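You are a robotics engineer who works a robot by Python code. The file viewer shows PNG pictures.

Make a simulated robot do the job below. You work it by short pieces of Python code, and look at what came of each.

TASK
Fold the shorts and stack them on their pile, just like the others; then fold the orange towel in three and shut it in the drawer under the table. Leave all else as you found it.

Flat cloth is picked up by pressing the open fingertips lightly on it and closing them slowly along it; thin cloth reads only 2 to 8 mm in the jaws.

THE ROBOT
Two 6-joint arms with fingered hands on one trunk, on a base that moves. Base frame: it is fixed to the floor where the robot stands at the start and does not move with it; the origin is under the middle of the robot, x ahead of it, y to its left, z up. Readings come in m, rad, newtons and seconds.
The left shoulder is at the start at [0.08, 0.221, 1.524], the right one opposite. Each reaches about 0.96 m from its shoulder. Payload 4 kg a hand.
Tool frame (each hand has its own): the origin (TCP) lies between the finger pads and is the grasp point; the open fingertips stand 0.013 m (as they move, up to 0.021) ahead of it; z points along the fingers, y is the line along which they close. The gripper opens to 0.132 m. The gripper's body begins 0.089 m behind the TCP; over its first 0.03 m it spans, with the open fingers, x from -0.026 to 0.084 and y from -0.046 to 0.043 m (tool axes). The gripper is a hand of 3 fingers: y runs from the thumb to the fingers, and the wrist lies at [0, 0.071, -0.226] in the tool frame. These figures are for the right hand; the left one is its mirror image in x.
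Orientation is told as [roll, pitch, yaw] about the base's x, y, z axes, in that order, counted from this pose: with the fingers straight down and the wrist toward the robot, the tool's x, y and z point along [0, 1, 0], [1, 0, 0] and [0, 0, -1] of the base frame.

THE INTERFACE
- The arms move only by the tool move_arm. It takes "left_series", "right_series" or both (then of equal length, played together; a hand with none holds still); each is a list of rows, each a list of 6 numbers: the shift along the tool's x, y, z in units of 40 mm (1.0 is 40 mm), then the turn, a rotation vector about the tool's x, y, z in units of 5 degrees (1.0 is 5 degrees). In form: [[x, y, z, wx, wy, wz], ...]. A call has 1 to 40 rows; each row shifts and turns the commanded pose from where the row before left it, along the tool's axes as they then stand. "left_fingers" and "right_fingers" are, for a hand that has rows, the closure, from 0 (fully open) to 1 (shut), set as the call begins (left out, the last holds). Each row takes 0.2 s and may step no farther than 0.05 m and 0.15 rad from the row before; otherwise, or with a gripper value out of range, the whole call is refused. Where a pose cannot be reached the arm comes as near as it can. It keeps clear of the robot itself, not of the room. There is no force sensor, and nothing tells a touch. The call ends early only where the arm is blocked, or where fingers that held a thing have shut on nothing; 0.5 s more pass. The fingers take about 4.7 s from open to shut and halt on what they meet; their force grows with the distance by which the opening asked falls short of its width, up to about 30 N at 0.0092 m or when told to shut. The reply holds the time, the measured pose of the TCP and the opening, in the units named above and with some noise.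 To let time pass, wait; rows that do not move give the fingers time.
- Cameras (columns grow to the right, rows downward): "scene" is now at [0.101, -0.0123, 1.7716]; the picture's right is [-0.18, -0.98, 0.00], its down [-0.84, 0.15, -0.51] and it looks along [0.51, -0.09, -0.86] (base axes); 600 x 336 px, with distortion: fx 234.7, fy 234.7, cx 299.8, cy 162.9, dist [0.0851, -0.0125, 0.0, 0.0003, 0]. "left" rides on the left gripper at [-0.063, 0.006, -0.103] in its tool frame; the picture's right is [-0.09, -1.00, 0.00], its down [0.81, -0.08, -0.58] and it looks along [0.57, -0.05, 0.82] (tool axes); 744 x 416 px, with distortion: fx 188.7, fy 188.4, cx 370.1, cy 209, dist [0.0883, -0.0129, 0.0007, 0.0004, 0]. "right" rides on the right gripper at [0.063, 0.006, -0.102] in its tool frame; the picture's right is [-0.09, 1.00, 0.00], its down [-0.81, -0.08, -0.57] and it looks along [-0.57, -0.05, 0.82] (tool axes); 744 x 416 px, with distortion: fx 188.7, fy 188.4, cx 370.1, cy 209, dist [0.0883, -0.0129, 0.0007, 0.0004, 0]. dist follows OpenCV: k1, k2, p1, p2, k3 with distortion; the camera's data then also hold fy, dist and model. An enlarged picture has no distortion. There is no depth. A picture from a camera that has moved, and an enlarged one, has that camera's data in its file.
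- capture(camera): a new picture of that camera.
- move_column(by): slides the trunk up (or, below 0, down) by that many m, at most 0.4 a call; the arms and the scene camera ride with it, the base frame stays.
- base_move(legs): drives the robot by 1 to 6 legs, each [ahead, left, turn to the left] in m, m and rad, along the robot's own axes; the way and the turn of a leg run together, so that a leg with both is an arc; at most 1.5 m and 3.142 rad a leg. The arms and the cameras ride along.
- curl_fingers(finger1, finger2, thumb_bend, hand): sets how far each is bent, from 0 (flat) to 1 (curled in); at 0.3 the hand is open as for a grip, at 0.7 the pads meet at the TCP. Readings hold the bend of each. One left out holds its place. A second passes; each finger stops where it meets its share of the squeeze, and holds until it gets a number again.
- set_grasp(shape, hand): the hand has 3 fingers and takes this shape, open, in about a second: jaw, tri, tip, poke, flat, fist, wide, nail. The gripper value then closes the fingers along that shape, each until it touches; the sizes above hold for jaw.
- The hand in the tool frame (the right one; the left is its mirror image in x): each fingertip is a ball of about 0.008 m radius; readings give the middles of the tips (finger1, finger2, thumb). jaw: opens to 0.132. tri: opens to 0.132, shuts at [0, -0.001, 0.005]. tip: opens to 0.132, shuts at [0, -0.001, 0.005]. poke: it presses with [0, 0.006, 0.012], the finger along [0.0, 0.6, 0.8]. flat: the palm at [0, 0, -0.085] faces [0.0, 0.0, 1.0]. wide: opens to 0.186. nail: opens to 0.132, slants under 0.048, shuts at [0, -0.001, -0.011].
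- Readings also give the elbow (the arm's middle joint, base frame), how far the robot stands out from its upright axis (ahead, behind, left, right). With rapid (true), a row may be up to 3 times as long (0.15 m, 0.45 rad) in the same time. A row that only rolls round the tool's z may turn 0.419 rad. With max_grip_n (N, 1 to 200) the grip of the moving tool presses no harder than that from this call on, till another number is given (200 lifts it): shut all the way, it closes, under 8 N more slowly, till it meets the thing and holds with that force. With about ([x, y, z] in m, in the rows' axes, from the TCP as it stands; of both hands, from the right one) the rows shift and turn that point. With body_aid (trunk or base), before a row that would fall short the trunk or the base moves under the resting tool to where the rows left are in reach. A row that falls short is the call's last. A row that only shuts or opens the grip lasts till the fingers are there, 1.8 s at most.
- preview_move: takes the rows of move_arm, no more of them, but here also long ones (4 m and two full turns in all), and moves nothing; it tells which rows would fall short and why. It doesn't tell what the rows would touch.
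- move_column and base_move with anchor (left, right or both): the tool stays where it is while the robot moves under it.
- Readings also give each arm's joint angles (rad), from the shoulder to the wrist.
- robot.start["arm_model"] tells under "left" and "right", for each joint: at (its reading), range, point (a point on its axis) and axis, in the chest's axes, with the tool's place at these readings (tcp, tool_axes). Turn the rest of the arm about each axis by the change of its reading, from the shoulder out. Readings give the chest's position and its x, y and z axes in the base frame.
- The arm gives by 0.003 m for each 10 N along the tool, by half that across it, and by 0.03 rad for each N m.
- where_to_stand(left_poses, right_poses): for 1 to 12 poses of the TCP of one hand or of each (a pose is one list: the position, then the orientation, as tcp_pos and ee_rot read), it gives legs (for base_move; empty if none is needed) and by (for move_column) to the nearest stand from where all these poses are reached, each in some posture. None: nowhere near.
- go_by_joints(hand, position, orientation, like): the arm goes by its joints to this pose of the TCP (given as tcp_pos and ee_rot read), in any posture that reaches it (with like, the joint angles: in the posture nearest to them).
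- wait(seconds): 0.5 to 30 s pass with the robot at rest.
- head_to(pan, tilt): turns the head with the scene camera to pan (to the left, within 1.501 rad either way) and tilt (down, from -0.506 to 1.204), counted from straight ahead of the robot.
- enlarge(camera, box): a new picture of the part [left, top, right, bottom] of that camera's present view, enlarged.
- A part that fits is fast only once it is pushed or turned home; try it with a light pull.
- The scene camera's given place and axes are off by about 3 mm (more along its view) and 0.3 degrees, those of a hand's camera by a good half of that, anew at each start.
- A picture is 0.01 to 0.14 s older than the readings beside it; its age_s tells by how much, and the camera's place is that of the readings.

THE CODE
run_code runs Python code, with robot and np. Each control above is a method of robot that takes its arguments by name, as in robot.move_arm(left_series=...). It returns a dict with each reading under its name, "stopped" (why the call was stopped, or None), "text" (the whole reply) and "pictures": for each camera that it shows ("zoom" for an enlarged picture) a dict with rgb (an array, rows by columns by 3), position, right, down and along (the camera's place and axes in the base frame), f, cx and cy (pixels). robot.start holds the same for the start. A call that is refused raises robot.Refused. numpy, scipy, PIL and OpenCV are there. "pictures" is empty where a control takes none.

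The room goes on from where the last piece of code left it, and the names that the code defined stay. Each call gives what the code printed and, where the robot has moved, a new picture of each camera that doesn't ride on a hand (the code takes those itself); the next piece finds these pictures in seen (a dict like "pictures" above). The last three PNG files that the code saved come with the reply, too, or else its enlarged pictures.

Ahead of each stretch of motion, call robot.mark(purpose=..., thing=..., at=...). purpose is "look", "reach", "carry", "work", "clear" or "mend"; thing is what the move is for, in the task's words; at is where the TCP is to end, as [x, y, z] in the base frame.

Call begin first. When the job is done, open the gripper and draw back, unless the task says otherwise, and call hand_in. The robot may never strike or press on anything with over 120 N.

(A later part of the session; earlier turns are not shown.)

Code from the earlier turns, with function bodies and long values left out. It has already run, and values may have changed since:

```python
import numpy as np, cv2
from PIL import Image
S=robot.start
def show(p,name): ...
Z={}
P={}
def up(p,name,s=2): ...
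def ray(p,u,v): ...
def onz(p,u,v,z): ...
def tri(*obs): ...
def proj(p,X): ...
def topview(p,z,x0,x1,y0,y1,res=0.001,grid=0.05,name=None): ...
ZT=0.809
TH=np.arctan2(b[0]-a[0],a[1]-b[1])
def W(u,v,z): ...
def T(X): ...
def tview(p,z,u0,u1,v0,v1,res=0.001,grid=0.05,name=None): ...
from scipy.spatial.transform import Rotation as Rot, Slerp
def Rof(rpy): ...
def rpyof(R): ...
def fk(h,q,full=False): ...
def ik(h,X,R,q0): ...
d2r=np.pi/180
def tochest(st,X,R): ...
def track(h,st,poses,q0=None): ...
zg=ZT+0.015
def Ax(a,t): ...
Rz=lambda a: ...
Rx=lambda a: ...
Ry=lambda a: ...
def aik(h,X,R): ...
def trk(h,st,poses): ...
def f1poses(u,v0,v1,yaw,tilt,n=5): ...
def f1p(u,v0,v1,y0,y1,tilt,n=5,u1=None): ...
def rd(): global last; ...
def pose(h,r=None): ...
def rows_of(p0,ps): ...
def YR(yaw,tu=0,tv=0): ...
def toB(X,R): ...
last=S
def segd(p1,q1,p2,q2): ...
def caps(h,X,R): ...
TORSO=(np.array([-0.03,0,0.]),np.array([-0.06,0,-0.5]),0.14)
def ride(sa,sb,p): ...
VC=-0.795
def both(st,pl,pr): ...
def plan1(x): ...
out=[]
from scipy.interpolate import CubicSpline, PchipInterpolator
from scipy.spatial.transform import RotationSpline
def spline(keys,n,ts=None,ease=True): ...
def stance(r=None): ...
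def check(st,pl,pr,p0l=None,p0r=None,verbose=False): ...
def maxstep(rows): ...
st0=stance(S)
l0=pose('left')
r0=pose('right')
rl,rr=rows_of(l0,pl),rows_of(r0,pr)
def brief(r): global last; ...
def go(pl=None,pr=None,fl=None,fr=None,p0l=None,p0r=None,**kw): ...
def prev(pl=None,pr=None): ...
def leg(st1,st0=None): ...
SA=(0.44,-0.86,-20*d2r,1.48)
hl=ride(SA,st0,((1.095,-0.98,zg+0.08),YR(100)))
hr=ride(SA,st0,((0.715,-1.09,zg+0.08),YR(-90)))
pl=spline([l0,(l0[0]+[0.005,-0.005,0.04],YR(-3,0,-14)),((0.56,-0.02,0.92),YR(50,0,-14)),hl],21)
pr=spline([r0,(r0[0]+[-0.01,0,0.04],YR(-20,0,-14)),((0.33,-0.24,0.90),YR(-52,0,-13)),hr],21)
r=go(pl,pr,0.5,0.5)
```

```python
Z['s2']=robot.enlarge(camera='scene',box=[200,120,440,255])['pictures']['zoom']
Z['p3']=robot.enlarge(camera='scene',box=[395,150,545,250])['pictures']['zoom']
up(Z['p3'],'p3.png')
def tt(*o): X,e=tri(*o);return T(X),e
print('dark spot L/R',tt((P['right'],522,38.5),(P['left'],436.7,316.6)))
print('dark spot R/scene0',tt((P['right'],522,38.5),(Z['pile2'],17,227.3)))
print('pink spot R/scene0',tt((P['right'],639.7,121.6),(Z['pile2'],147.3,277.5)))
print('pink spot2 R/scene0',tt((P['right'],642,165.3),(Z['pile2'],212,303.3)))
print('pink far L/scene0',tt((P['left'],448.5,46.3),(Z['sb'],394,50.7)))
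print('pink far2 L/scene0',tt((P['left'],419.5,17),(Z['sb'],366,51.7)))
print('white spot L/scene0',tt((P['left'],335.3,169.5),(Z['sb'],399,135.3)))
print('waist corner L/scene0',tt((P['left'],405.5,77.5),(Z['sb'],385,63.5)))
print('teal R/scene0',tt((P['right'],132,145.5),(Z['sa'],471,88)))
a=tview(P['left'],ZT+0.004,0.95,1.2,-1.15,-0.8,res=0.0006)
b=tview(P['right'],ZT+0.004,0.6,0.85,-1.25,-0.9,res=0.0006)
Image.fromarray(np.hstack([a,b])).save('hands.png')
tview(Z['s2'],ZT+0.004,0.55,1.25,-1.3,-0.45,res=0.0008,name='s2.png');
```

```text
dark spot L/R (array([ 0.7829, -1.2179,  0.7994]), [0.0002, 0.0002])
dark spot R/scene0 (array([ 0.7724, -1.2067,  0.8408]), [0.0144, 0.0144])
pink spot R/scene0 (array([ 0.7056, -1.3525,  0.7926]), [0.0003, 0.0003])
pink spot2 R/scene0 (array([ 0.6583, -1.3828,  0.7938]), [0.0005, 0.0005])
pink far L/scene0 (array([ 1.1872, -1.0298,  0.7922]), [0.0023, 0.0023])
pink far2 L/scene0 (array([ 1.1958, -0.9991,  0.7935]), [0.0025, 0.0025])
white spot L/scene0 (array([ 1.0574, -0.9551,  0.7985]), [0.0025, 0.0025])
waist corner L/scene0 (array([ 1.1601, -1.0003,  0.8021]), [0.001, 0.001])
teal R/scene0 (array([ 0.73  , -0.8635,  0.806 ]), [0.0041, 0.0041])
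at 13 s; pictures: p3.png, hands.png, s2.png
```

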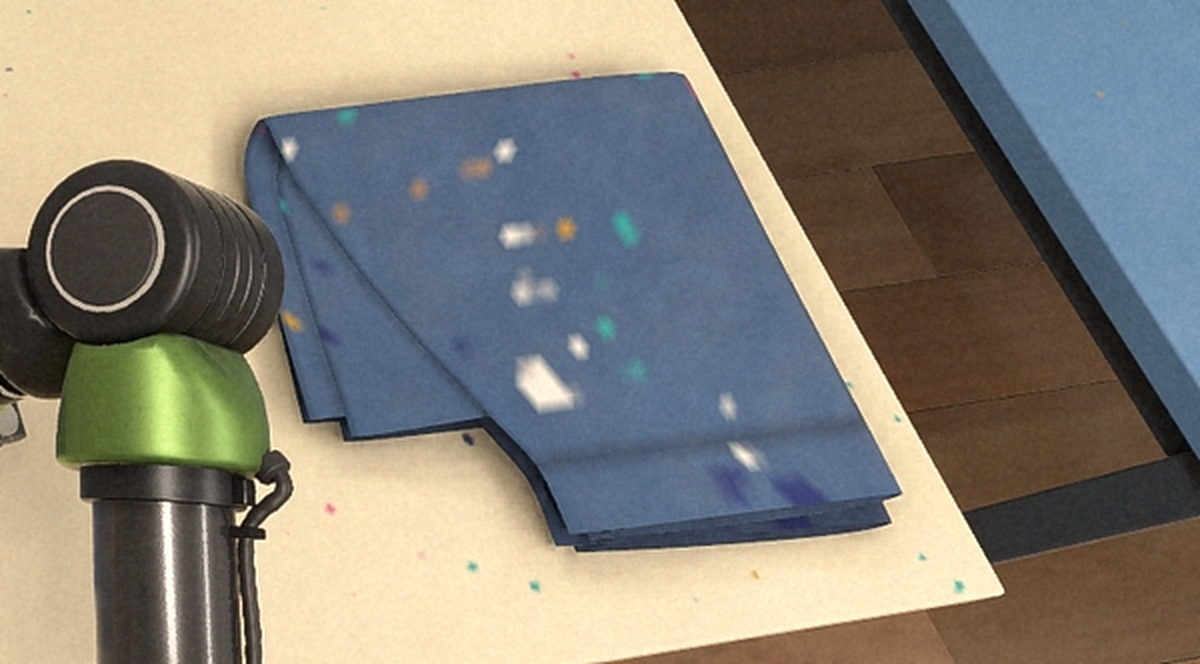

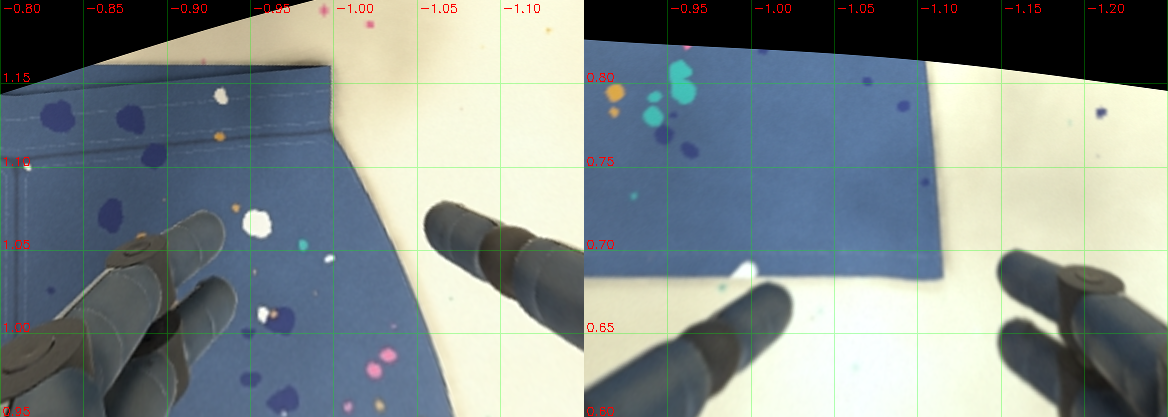

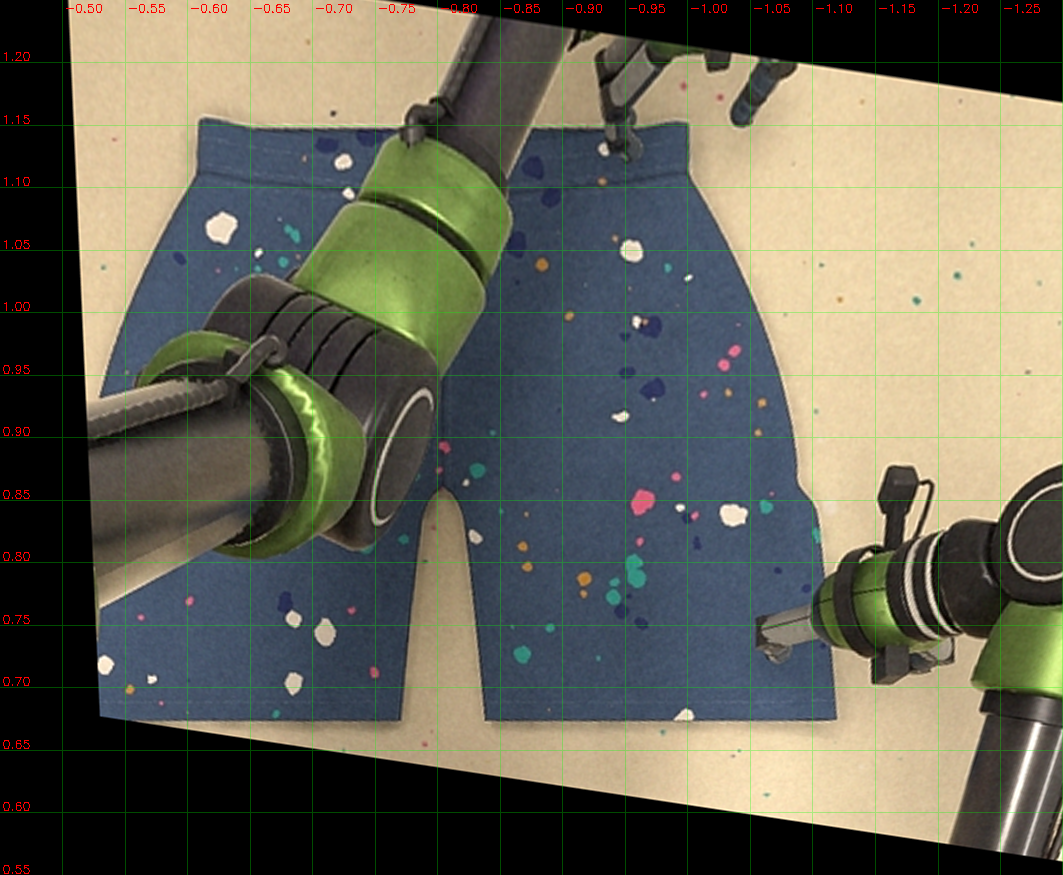

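```python
PH={'left':[P['left']],'right':[P['right']]}
GL=np.array([1.110,-0.981,0]);GR=np.array([0.722,-1.090,0]);YL=104
pl=spline([pose('left'),(GL+[0,0,0.843],YR(YL))],5);pr=spline([pose('right'),(GR+[0,0,0.843],YR(-90))],5)
check(stance(),pl,pr)
go(pl,pr,0.57,0.57)
for c in ['left','right']: P[c]=robot.capture(camera=c)['pictures'][c];PH[c].append(P[c])
up(P['left'],'l.png');up(P['right'],'r.png')
def zfit(p1,p2,box,zs=np.arange(0.785,0.822,0.001),res=0.0005):
    sc=[]
    for z in zs:
        a=tview(p1,z,*box,res=res,grid=0).astype(np.float32);b=tview(p2,z,*box,res=res,grid=0).astype(np.float32)
        a=cv2.GaussianBlur(a,(0,0),1.5)-cv2.GaussianBlur(a,(0,0),12);b=cv2.GaussianBlur(b,(0,0),1.5)-cv2.GaussianBlur(b,(0,0),12)
        sc.append((a*b).sum()/np.sqrt((a*a).sum()*(b*b).sum()))
    i=int(np.argmax(sc));return round(zs[i],4),round(float(sc[i]),3)
print('R table dark',zfit(*PH['right'],(0.76,0.80,-1.24,-1.195)))
print('R table pink',zfit(*PH['right'],(0.68,0.73,-1.37,-1.32)))
print('R cloth teal',zfit(*PH['right'],(0.755,0.80,-0.98,-0.90)))
print('L table pink',zfit(*PH['left'],(1.172,1.20,-1.04,-1.01)))
print('L table orange',zfit(*PH['left'],(1.10,1.14,-1.20,-1.13)))
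print('L cloth',zfit(*PH['left'],(1.115,1.145,-0.90,-0.81)))
```

```text
margins L,R,gap,torso [0.759 0.163 0.24  0.044] at [4 0 0 0] min elbow [0.79 1.8 ] max dq [0.11 0.07]
t 14.1 stopped None stance [  0.441  -0.863 -20.138   1.48 ]
  left [ 1.1104 -0.9809  0.8434] [  0.    0.  104.1] open 0.0568 bend [0.53, 0.53, 0.53] tips [[-0.0119, 0.0359, 0.0054], [0.0121, 0.0349, 0.0041], [-0.0008, -0.0371, 0.0045]]
  right [ 0.7216 -1.0903  0.8425] [ -0.1   0.  -89.9] open 0.0567 bend [0.53, 0.53, 0.53] tips [[0.0127, 0.0362, 0.0052], [-0.0115, 0.0355, 0.0049], [0.0004, -0.0364, 0.0039]]
R table dark (np.float64(0.802), 0.309)
R table pink (np.float64(0.813), 0.015)
R cloth teal (np.float64(0.806), 0.996)
L table pink (np.float64(0.798), 0.964)
L table orange (np.float64(0.794), 0.351)
L cloth (np.float64(0.802), 0.803)
at 14 s; pictures: scene, l.png, r.png
```

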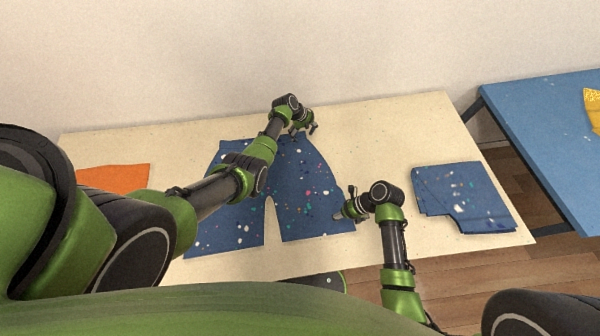

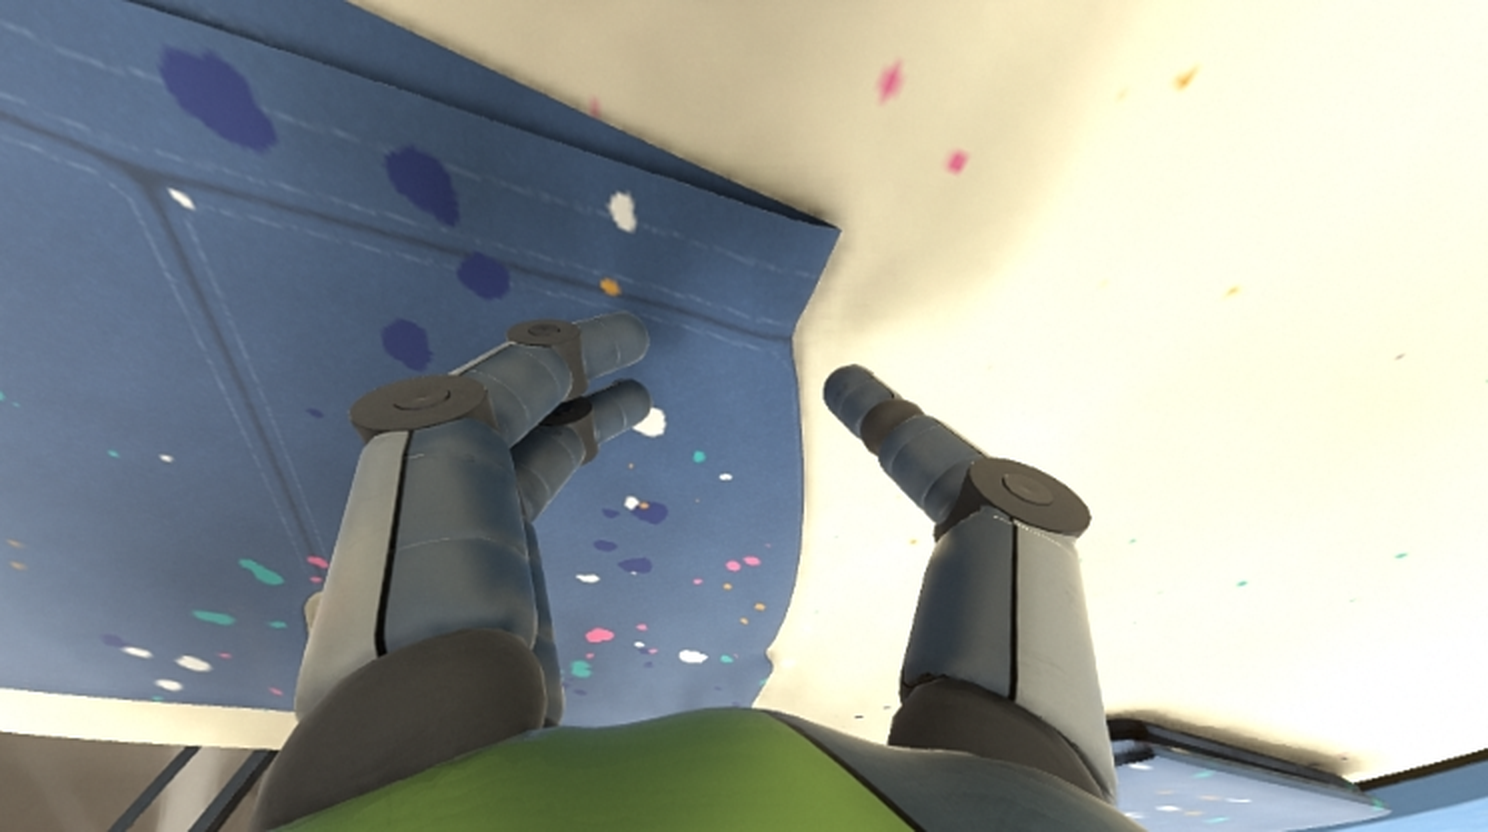

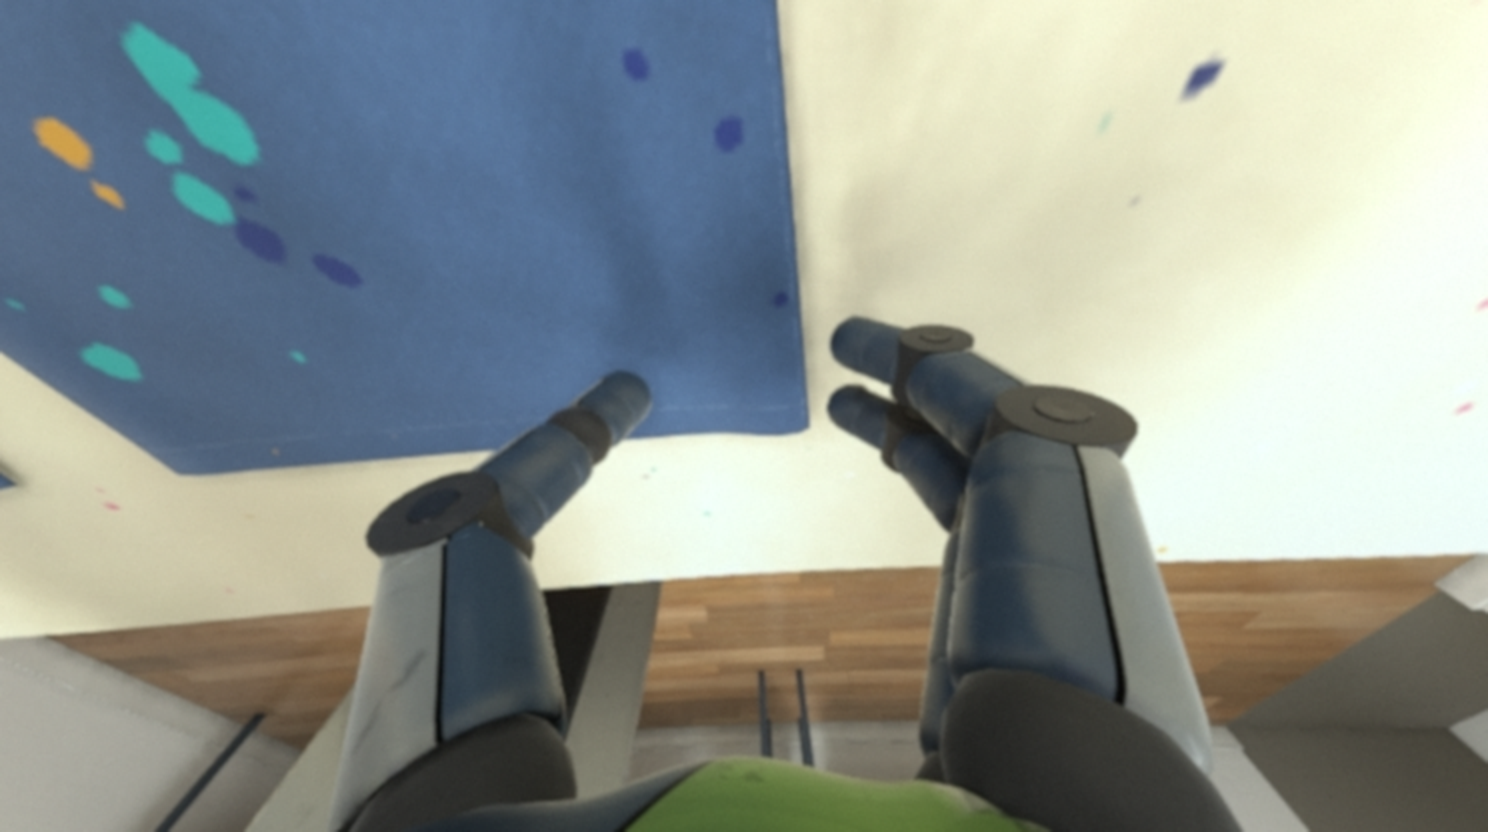

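```python
ZT=0.800;zg=ZT+0.012
print(tt((PH['right'][0],522,38.5),(PH['right'][1],601,39)),tt((PH['right'][0],642,165.3),(PH['right'][1],732,204)),tt((PH['left'][0],448.5,46.3),(PH['left'][1],478.5,80.7)),tt((PH['left'][0],566,92),(PH['left'][1],616,145.5)))
pl=spline([pose('left'),(GL+[0,0,zg],YR(YL))],5);pr=spline([pose('right'),(GR+[0,0,zg],YR(-90))],5)
go(pl,pr)
def hp(tag=''):
    for c in ['left','right']: P[c]=robot.capture(camera=c)['pictures'][c]
    up(P['left'],'l.png');up(P['right'],'r.png')
hp()
```

```text
(array([ 0.7828, -1.2158,  0.8035]), [0.0, 0.0]) (array([ 0.6625, -1.3732,  0.8017]), [0.0001, 0.0001]) (array([ 1.1878, -1.0264,  0.7978]), [0.0001, 0.0001]) (array([ 1.1839, -1.143 ,  0.7968]), [0.0001, 0.0001])
t 15.5 stopped None stance [  0.439  -0.863 -20.138   1.481]
  left [ 1.1105 -0.9814  0.8155] [ -0.2  -0.3 104.1] open 0.0568 bend [0.53, 0.53, 0.53] tips [[-0.0123, 0.0368, 0.005], [0.0115, 0.0368, 0.005], [-0.0008, -0.0371, 0.0045]]
  right [ 0.7226 -1.0895  0.8149] [  0.1   0.3 -90. ] open 0.0563 bend [0.53, 0.53, 0.53] tips [[0.0127, 0.0362, 0.0052], [-0.0115, 0.0355, 0.0049], [0.0004, -0.0364, 0.0039]]
at 16 s; pictures: scene, l.png, r.png
```

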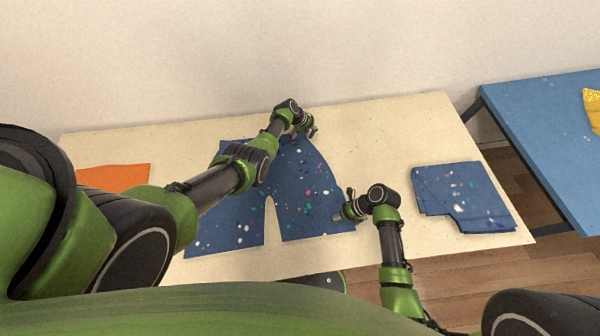

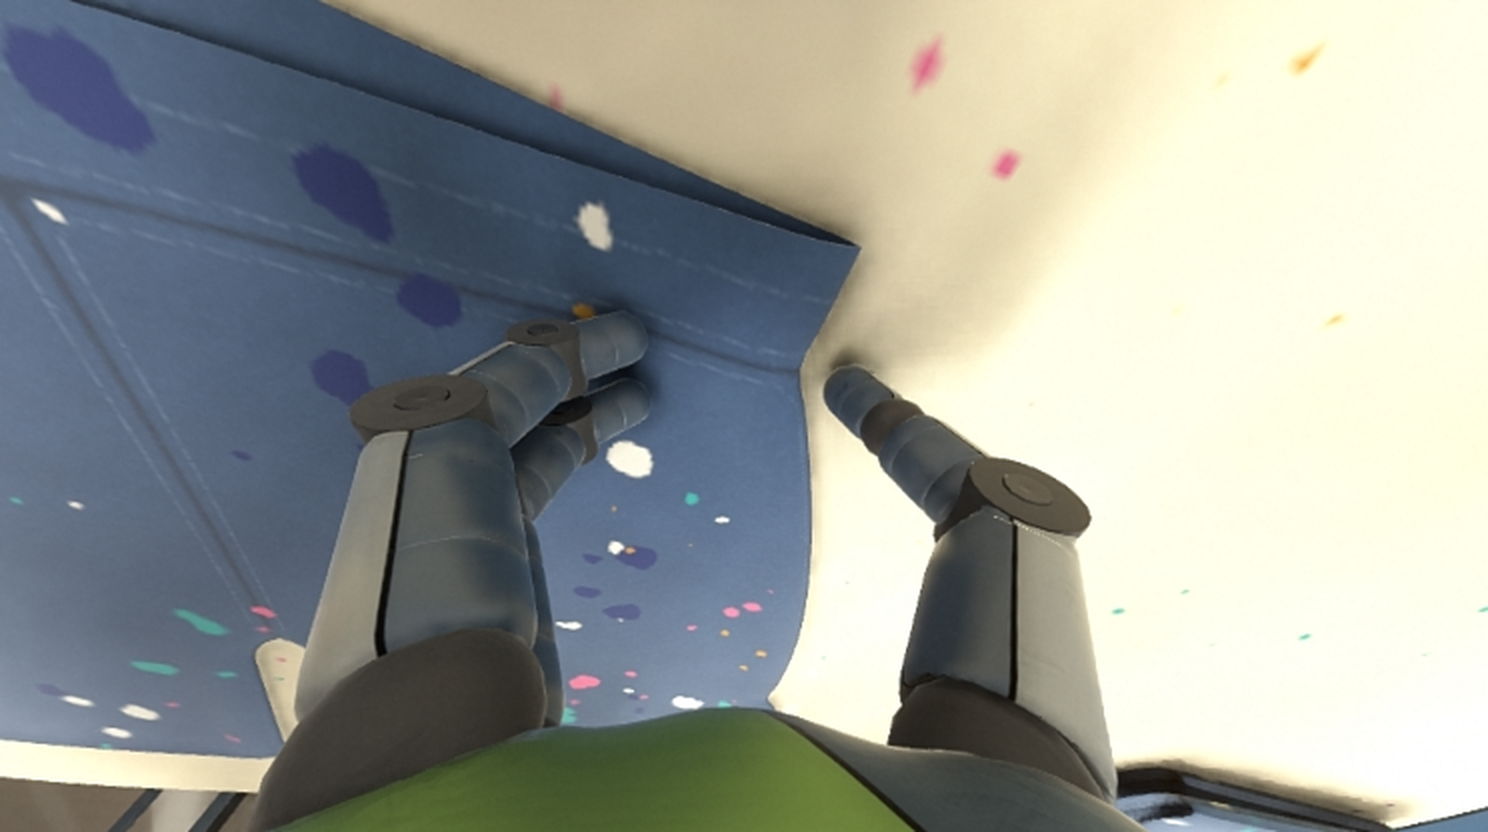

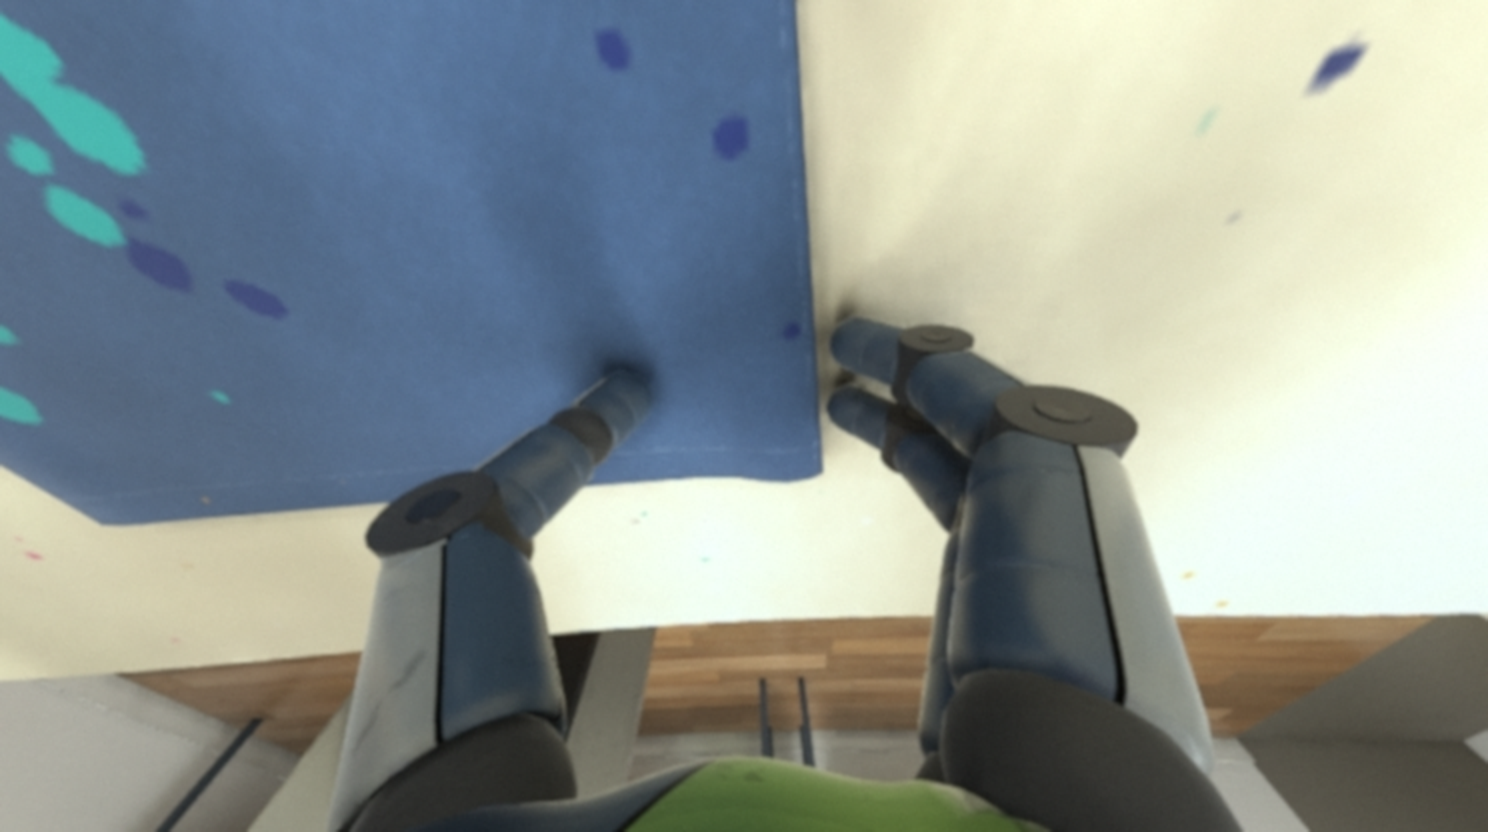

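```python
def sweep(p0,inner,op0,op1=0.006,tilt=2.0,n=12,rate=0.0281,dz=0.0):
    """inner=+1: the two fingers stay put, -1: the thumb stays put"""
    X,R=p0;h0=op0/2+0.008;Pin=X+R@[0,inner*h0,0];out=[]
    for i in range(1,n+1):
        h=max(op0-rate*0.2*i,op1)/2+0.008
        Ri=R@Rx(-inner*tilt*d2r*min(1,i/2))
        out.append((Pin-Ri@[0,inner*h,0]+[0,0,dz*i/n],Ri))
    return out
cl=(GL+[0,0,zg],YR(YL));cr=(GR+[0,0,zg],YR(-90))
pl=sweep(cl,+1,0.0568);pr=sweep(cr,-1,0.0565)
print(pl[1][0],pl[1][0]+pl[1][1]@[0,-0.03,0],pl[-1][0],pr[1][0]+pr[1][1]@[0,0.03,0],pr[-1][0])
robot.mark(purpose='work',thing='shorts',at=[float(a) for a in W(*pr[-1][0])])
go(pl,pr,1,1,p0l=cl,p0r=cr);cl,cr=pl[-1],pr[-1]
hp()
```

```text
[ 1.1086 -0.9755  0.8109] [ 1.1159 -1.0046  0.8099] [ 1.1039 -0.9563  0.8116] [ 0.722  -1.1143  0.8099] [ 0.722  -1.0647  0.8116]
t 18.5 stopped None stance [  0.439  -0.862 -20.138   1.48 ]
  left [ 1.1047 -0.9567  0.8156] [  0.   -1.8 103.7] open 0.0003 bend [0.69, 0.69, 0.7] tips [[-0.0125, 0.0109, 0.0052], [0.0124, 0.0099, 0.0049], [-0.0003, -0.0077, 0.0035]]
  right [ 0.7233 -1.0648  0.8151] [  0.3   2.  -89.9] open 0.0146 bend [0.7, 0.58, 0.68] tips [[0.0125, 0.0087, 0.0061], [-0.0121, 0.0279, 0.0049], [-0.0013, -0.0108, 0.0033]]
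at 19 s; pictures: scene, l.png, r.png
```

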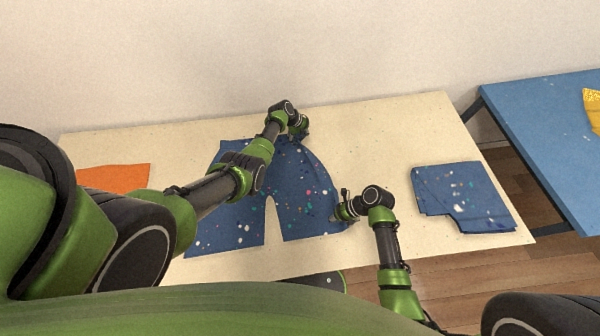

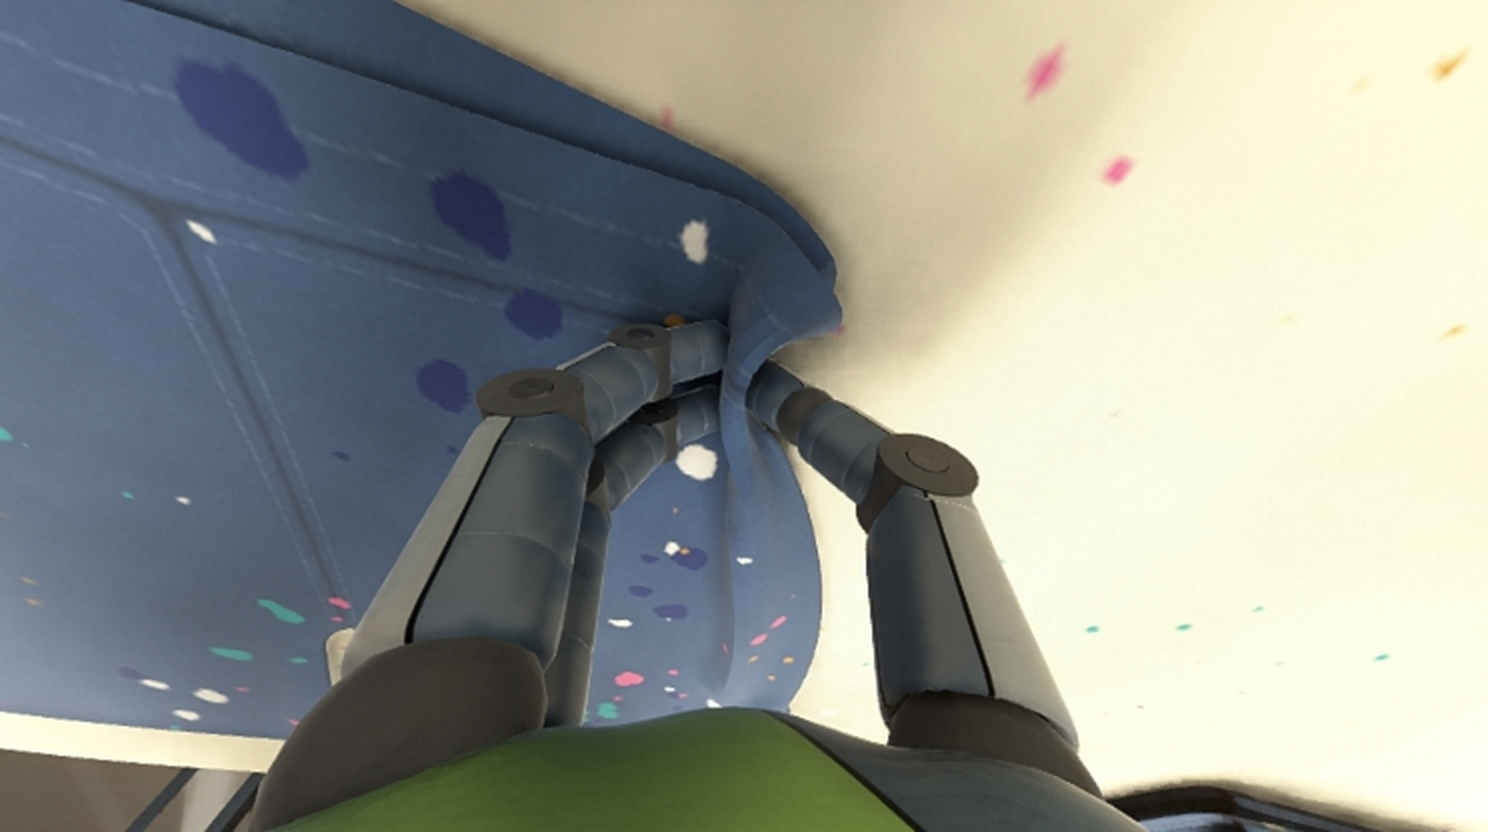

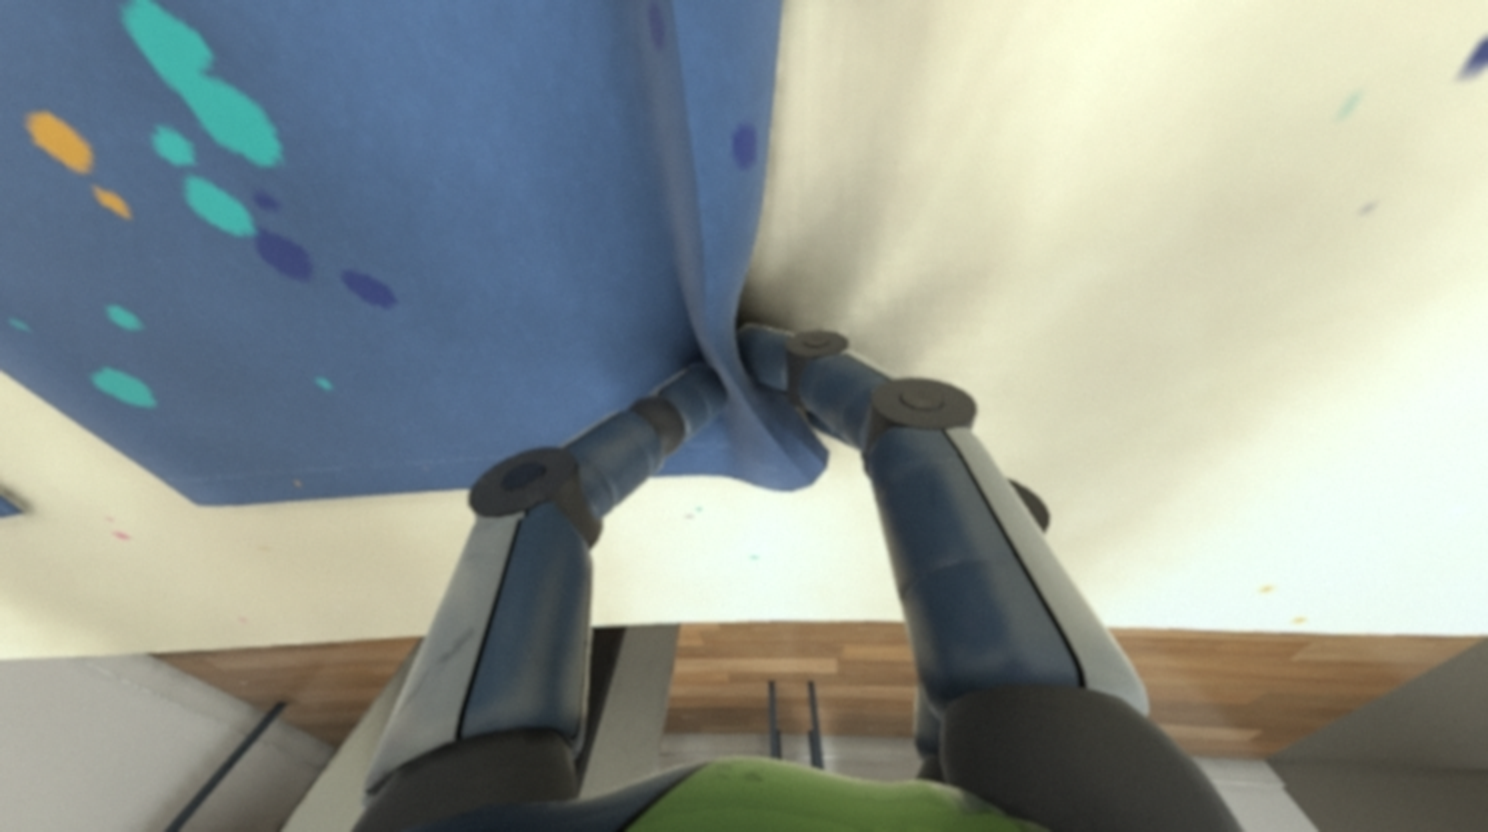

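```python
VC=-0.802
eL=(np.array([1.102,VC-0.11,0.892]),YR(98,-8));eR=(np.array([0.725,VC-0.115,0.985]),YR(-90,-10))
pl=spline([cl,((1.104,-0.948,0.845),YR(102,-3)),eL],13,ts=[0,0.4,1]);pr=spline([cr,((0.723,-1.035,0.885),YR(-90,-2)),eR],13,ts=[0,0.4,1])
check(stance(),pl,pr);print([round(float(np.linalg.norm(np.array(a[0])-b[0])),3) for a,b in zip(pl,pr)])
robot.mark(purpose='work',thing='shorts',at=[float(a) for a in W(0.722,VC+0.26,0.83)])
go(pl,pr,p0l=cl,p0r=cr);cl,cr=pl[-1],pr[-1]
hp();Z['s']=robot.enlarge(camera='scene',box=[180,110,420,260])['pictures']['zoom'];up(Z['s'],'s.png')
```

```text
margins L,R,gap,torso [0.663 0.259 0.069 0.049] at [ 0 12 12 12] min elbow [0.7  1.72] max dq [0.06 0.09]
[0.397, 0.396, 0.395, 0.394, 0.393, 0.392, 0.391, 0.39, 0.389, 0.388, 0.388, 0.388, 0.388]
t 23.2 stopped None stance [  0.441  -0.862 -20.138   1.48 ]
  left [ 1.1018 -0.9132  0.8912] [ 1.4  7.7 98. ] open 0.0006 bend [0.69, 0.7, 0.7] tips [[-0.0119, 0.0098, 0.0045], [0.0119, 0.008, 0.0052], [-0.0003, -0.0077, 0.0035]]
  right [ 0.7254 -0.9172  0.9851] [  0.1  -9.9 -90. ] open 0.0076 bend [0.71, 0.69, 0.76] tips [[0.0123, 0.0061, 0.0062], [-0.0113, 0.0124, 0.0013], [0.0, -0.006, 0.0011]]
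at 23 s; pictures: scene, l.png, r.png, s.png
```

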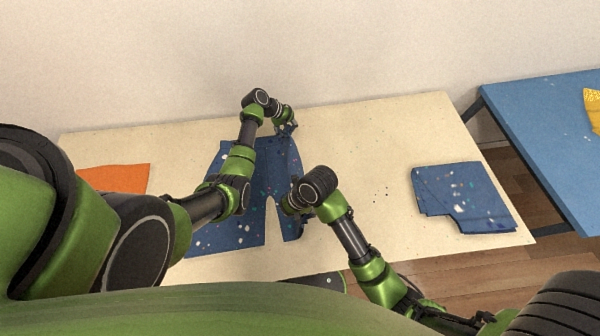

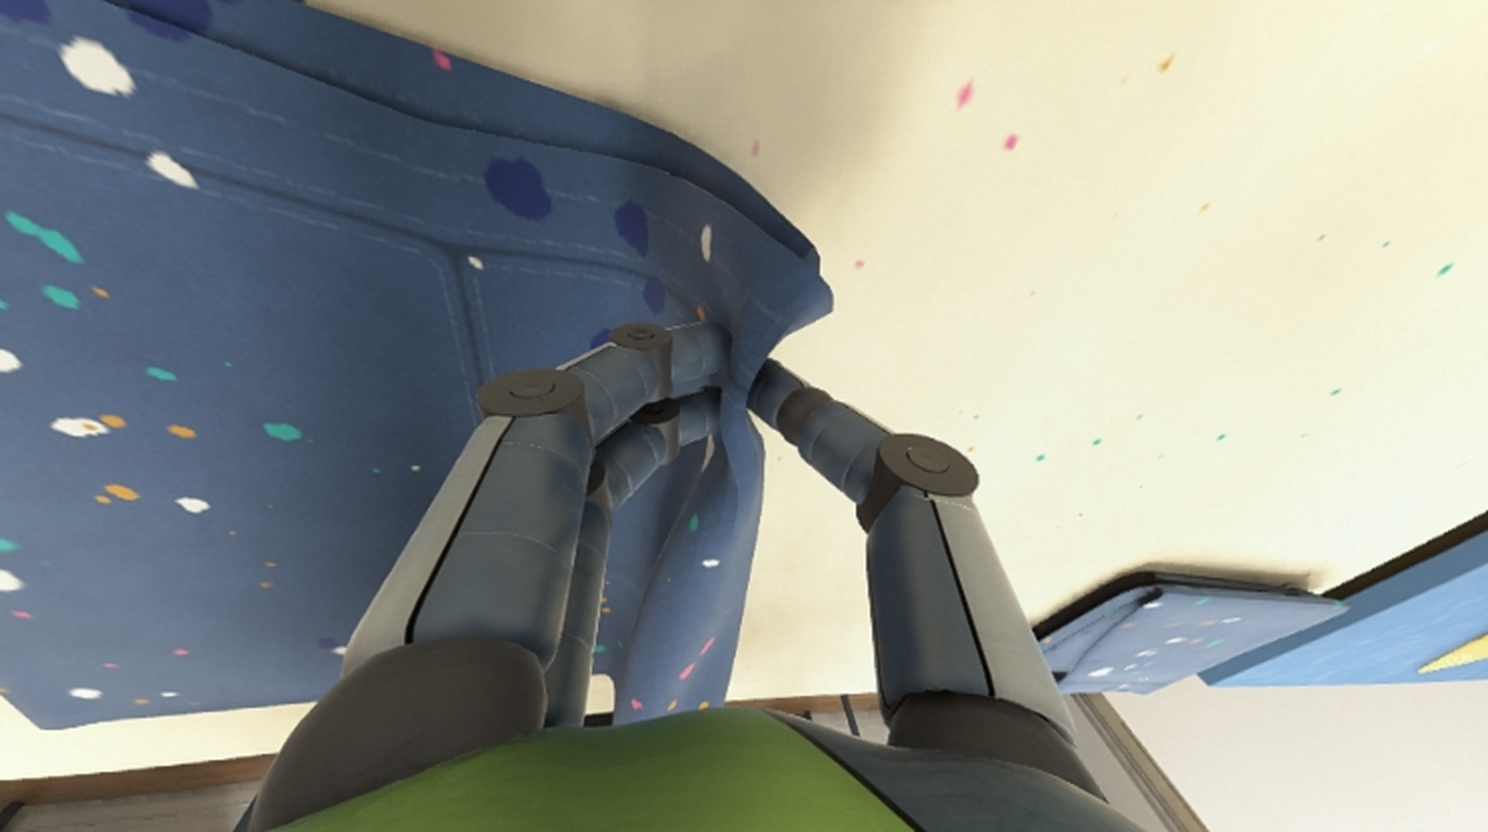

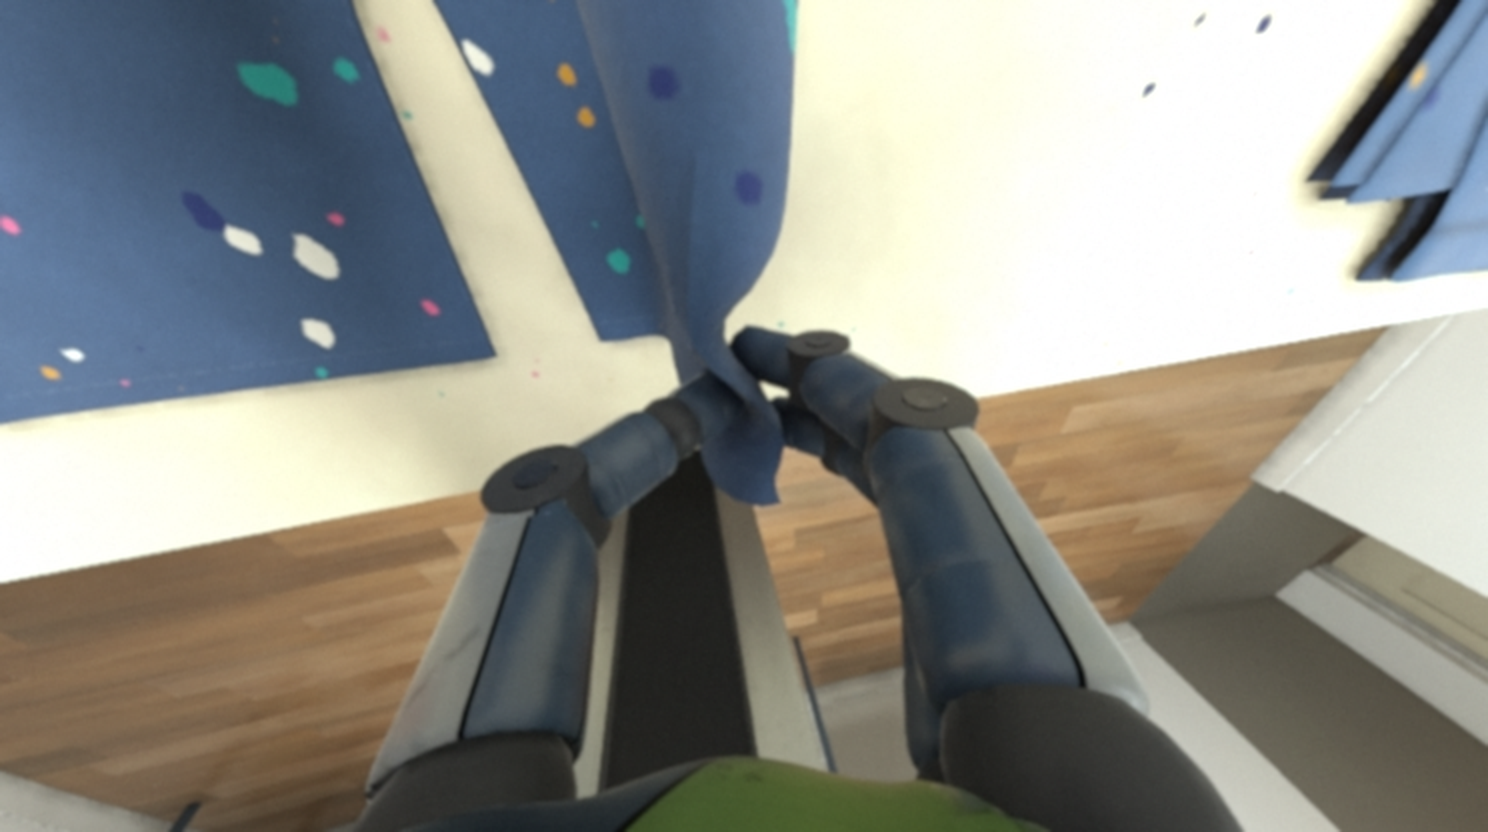

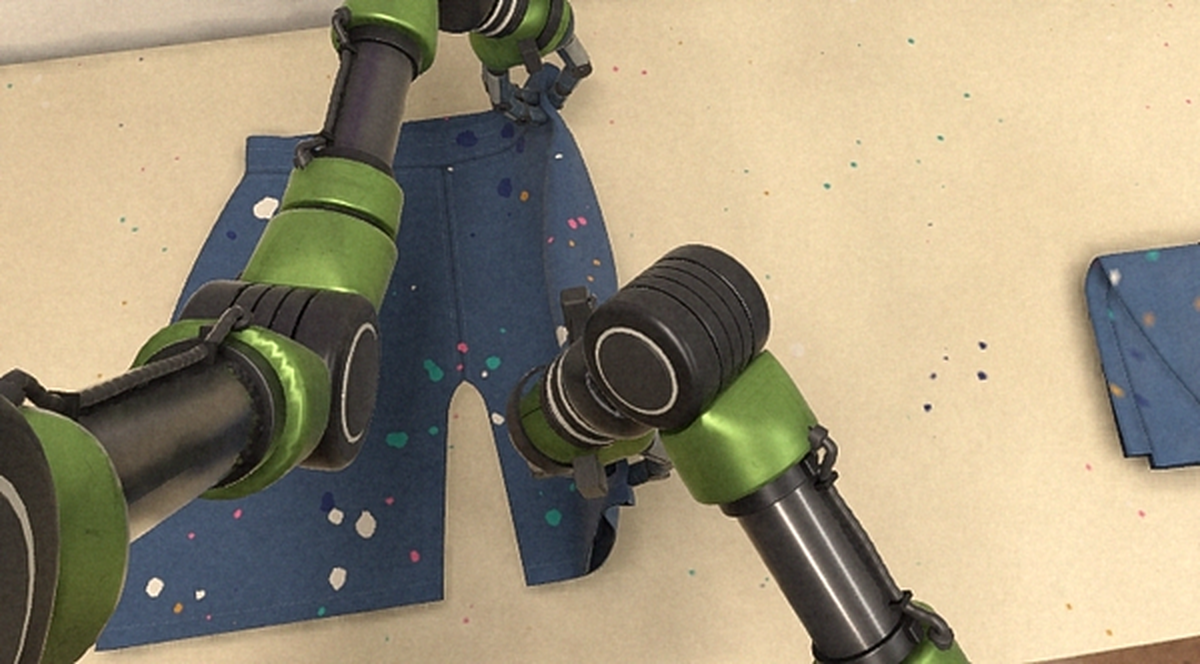

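```python
sa=stance();sb=(sa[0],sa[1]+0.22,sa[2],sa[3])
check(sb,[((1.10,VC+0.15,0.83),YR(88,-35))],[((0.722,VC+0.255,0.835),YR(-90,-30))])
brief(robot.base_move(legs=[leg(sb)]))
hp();Z['s']=robot.enlarge(camera='scene',box=[220,110,460,260])['pictures']['zoom'];up(Z['s'],'s.png')
```

```text
margins L,R,gap,torso [-0.099  0.519 -1.    -1.   ] at [0 0 0 0] min elbow [0.   1.22] max dq [0 0]
t 25.5 stopped None stance [  0.441  -0.639 -20.219   1.48 ]
  left [ 1.1019 -0.6912  0.8915] [ 1.1  8.2 97.8] open 0.0006 bend [0.69, 0.7, 0.7] tips [[-0.0119, 0.0098, 0.0045], [0.0119, 0.008, 0.0052], [-0.0003, -0.0077, 0.0035]]
  right [ 0.7251 -0.6953  0.9848] [  0.1 -10.  -90.1] open 0.0076 bend [0.71, 0.69, 0.76] tips [[0.0123, 0.0061, 0.0062], [-0.0113, 0.0124, 0.0013], [0.0, -0.006, 0.0011]]
at 26 s; pictures: scene, l.png, r.png, s.png
```

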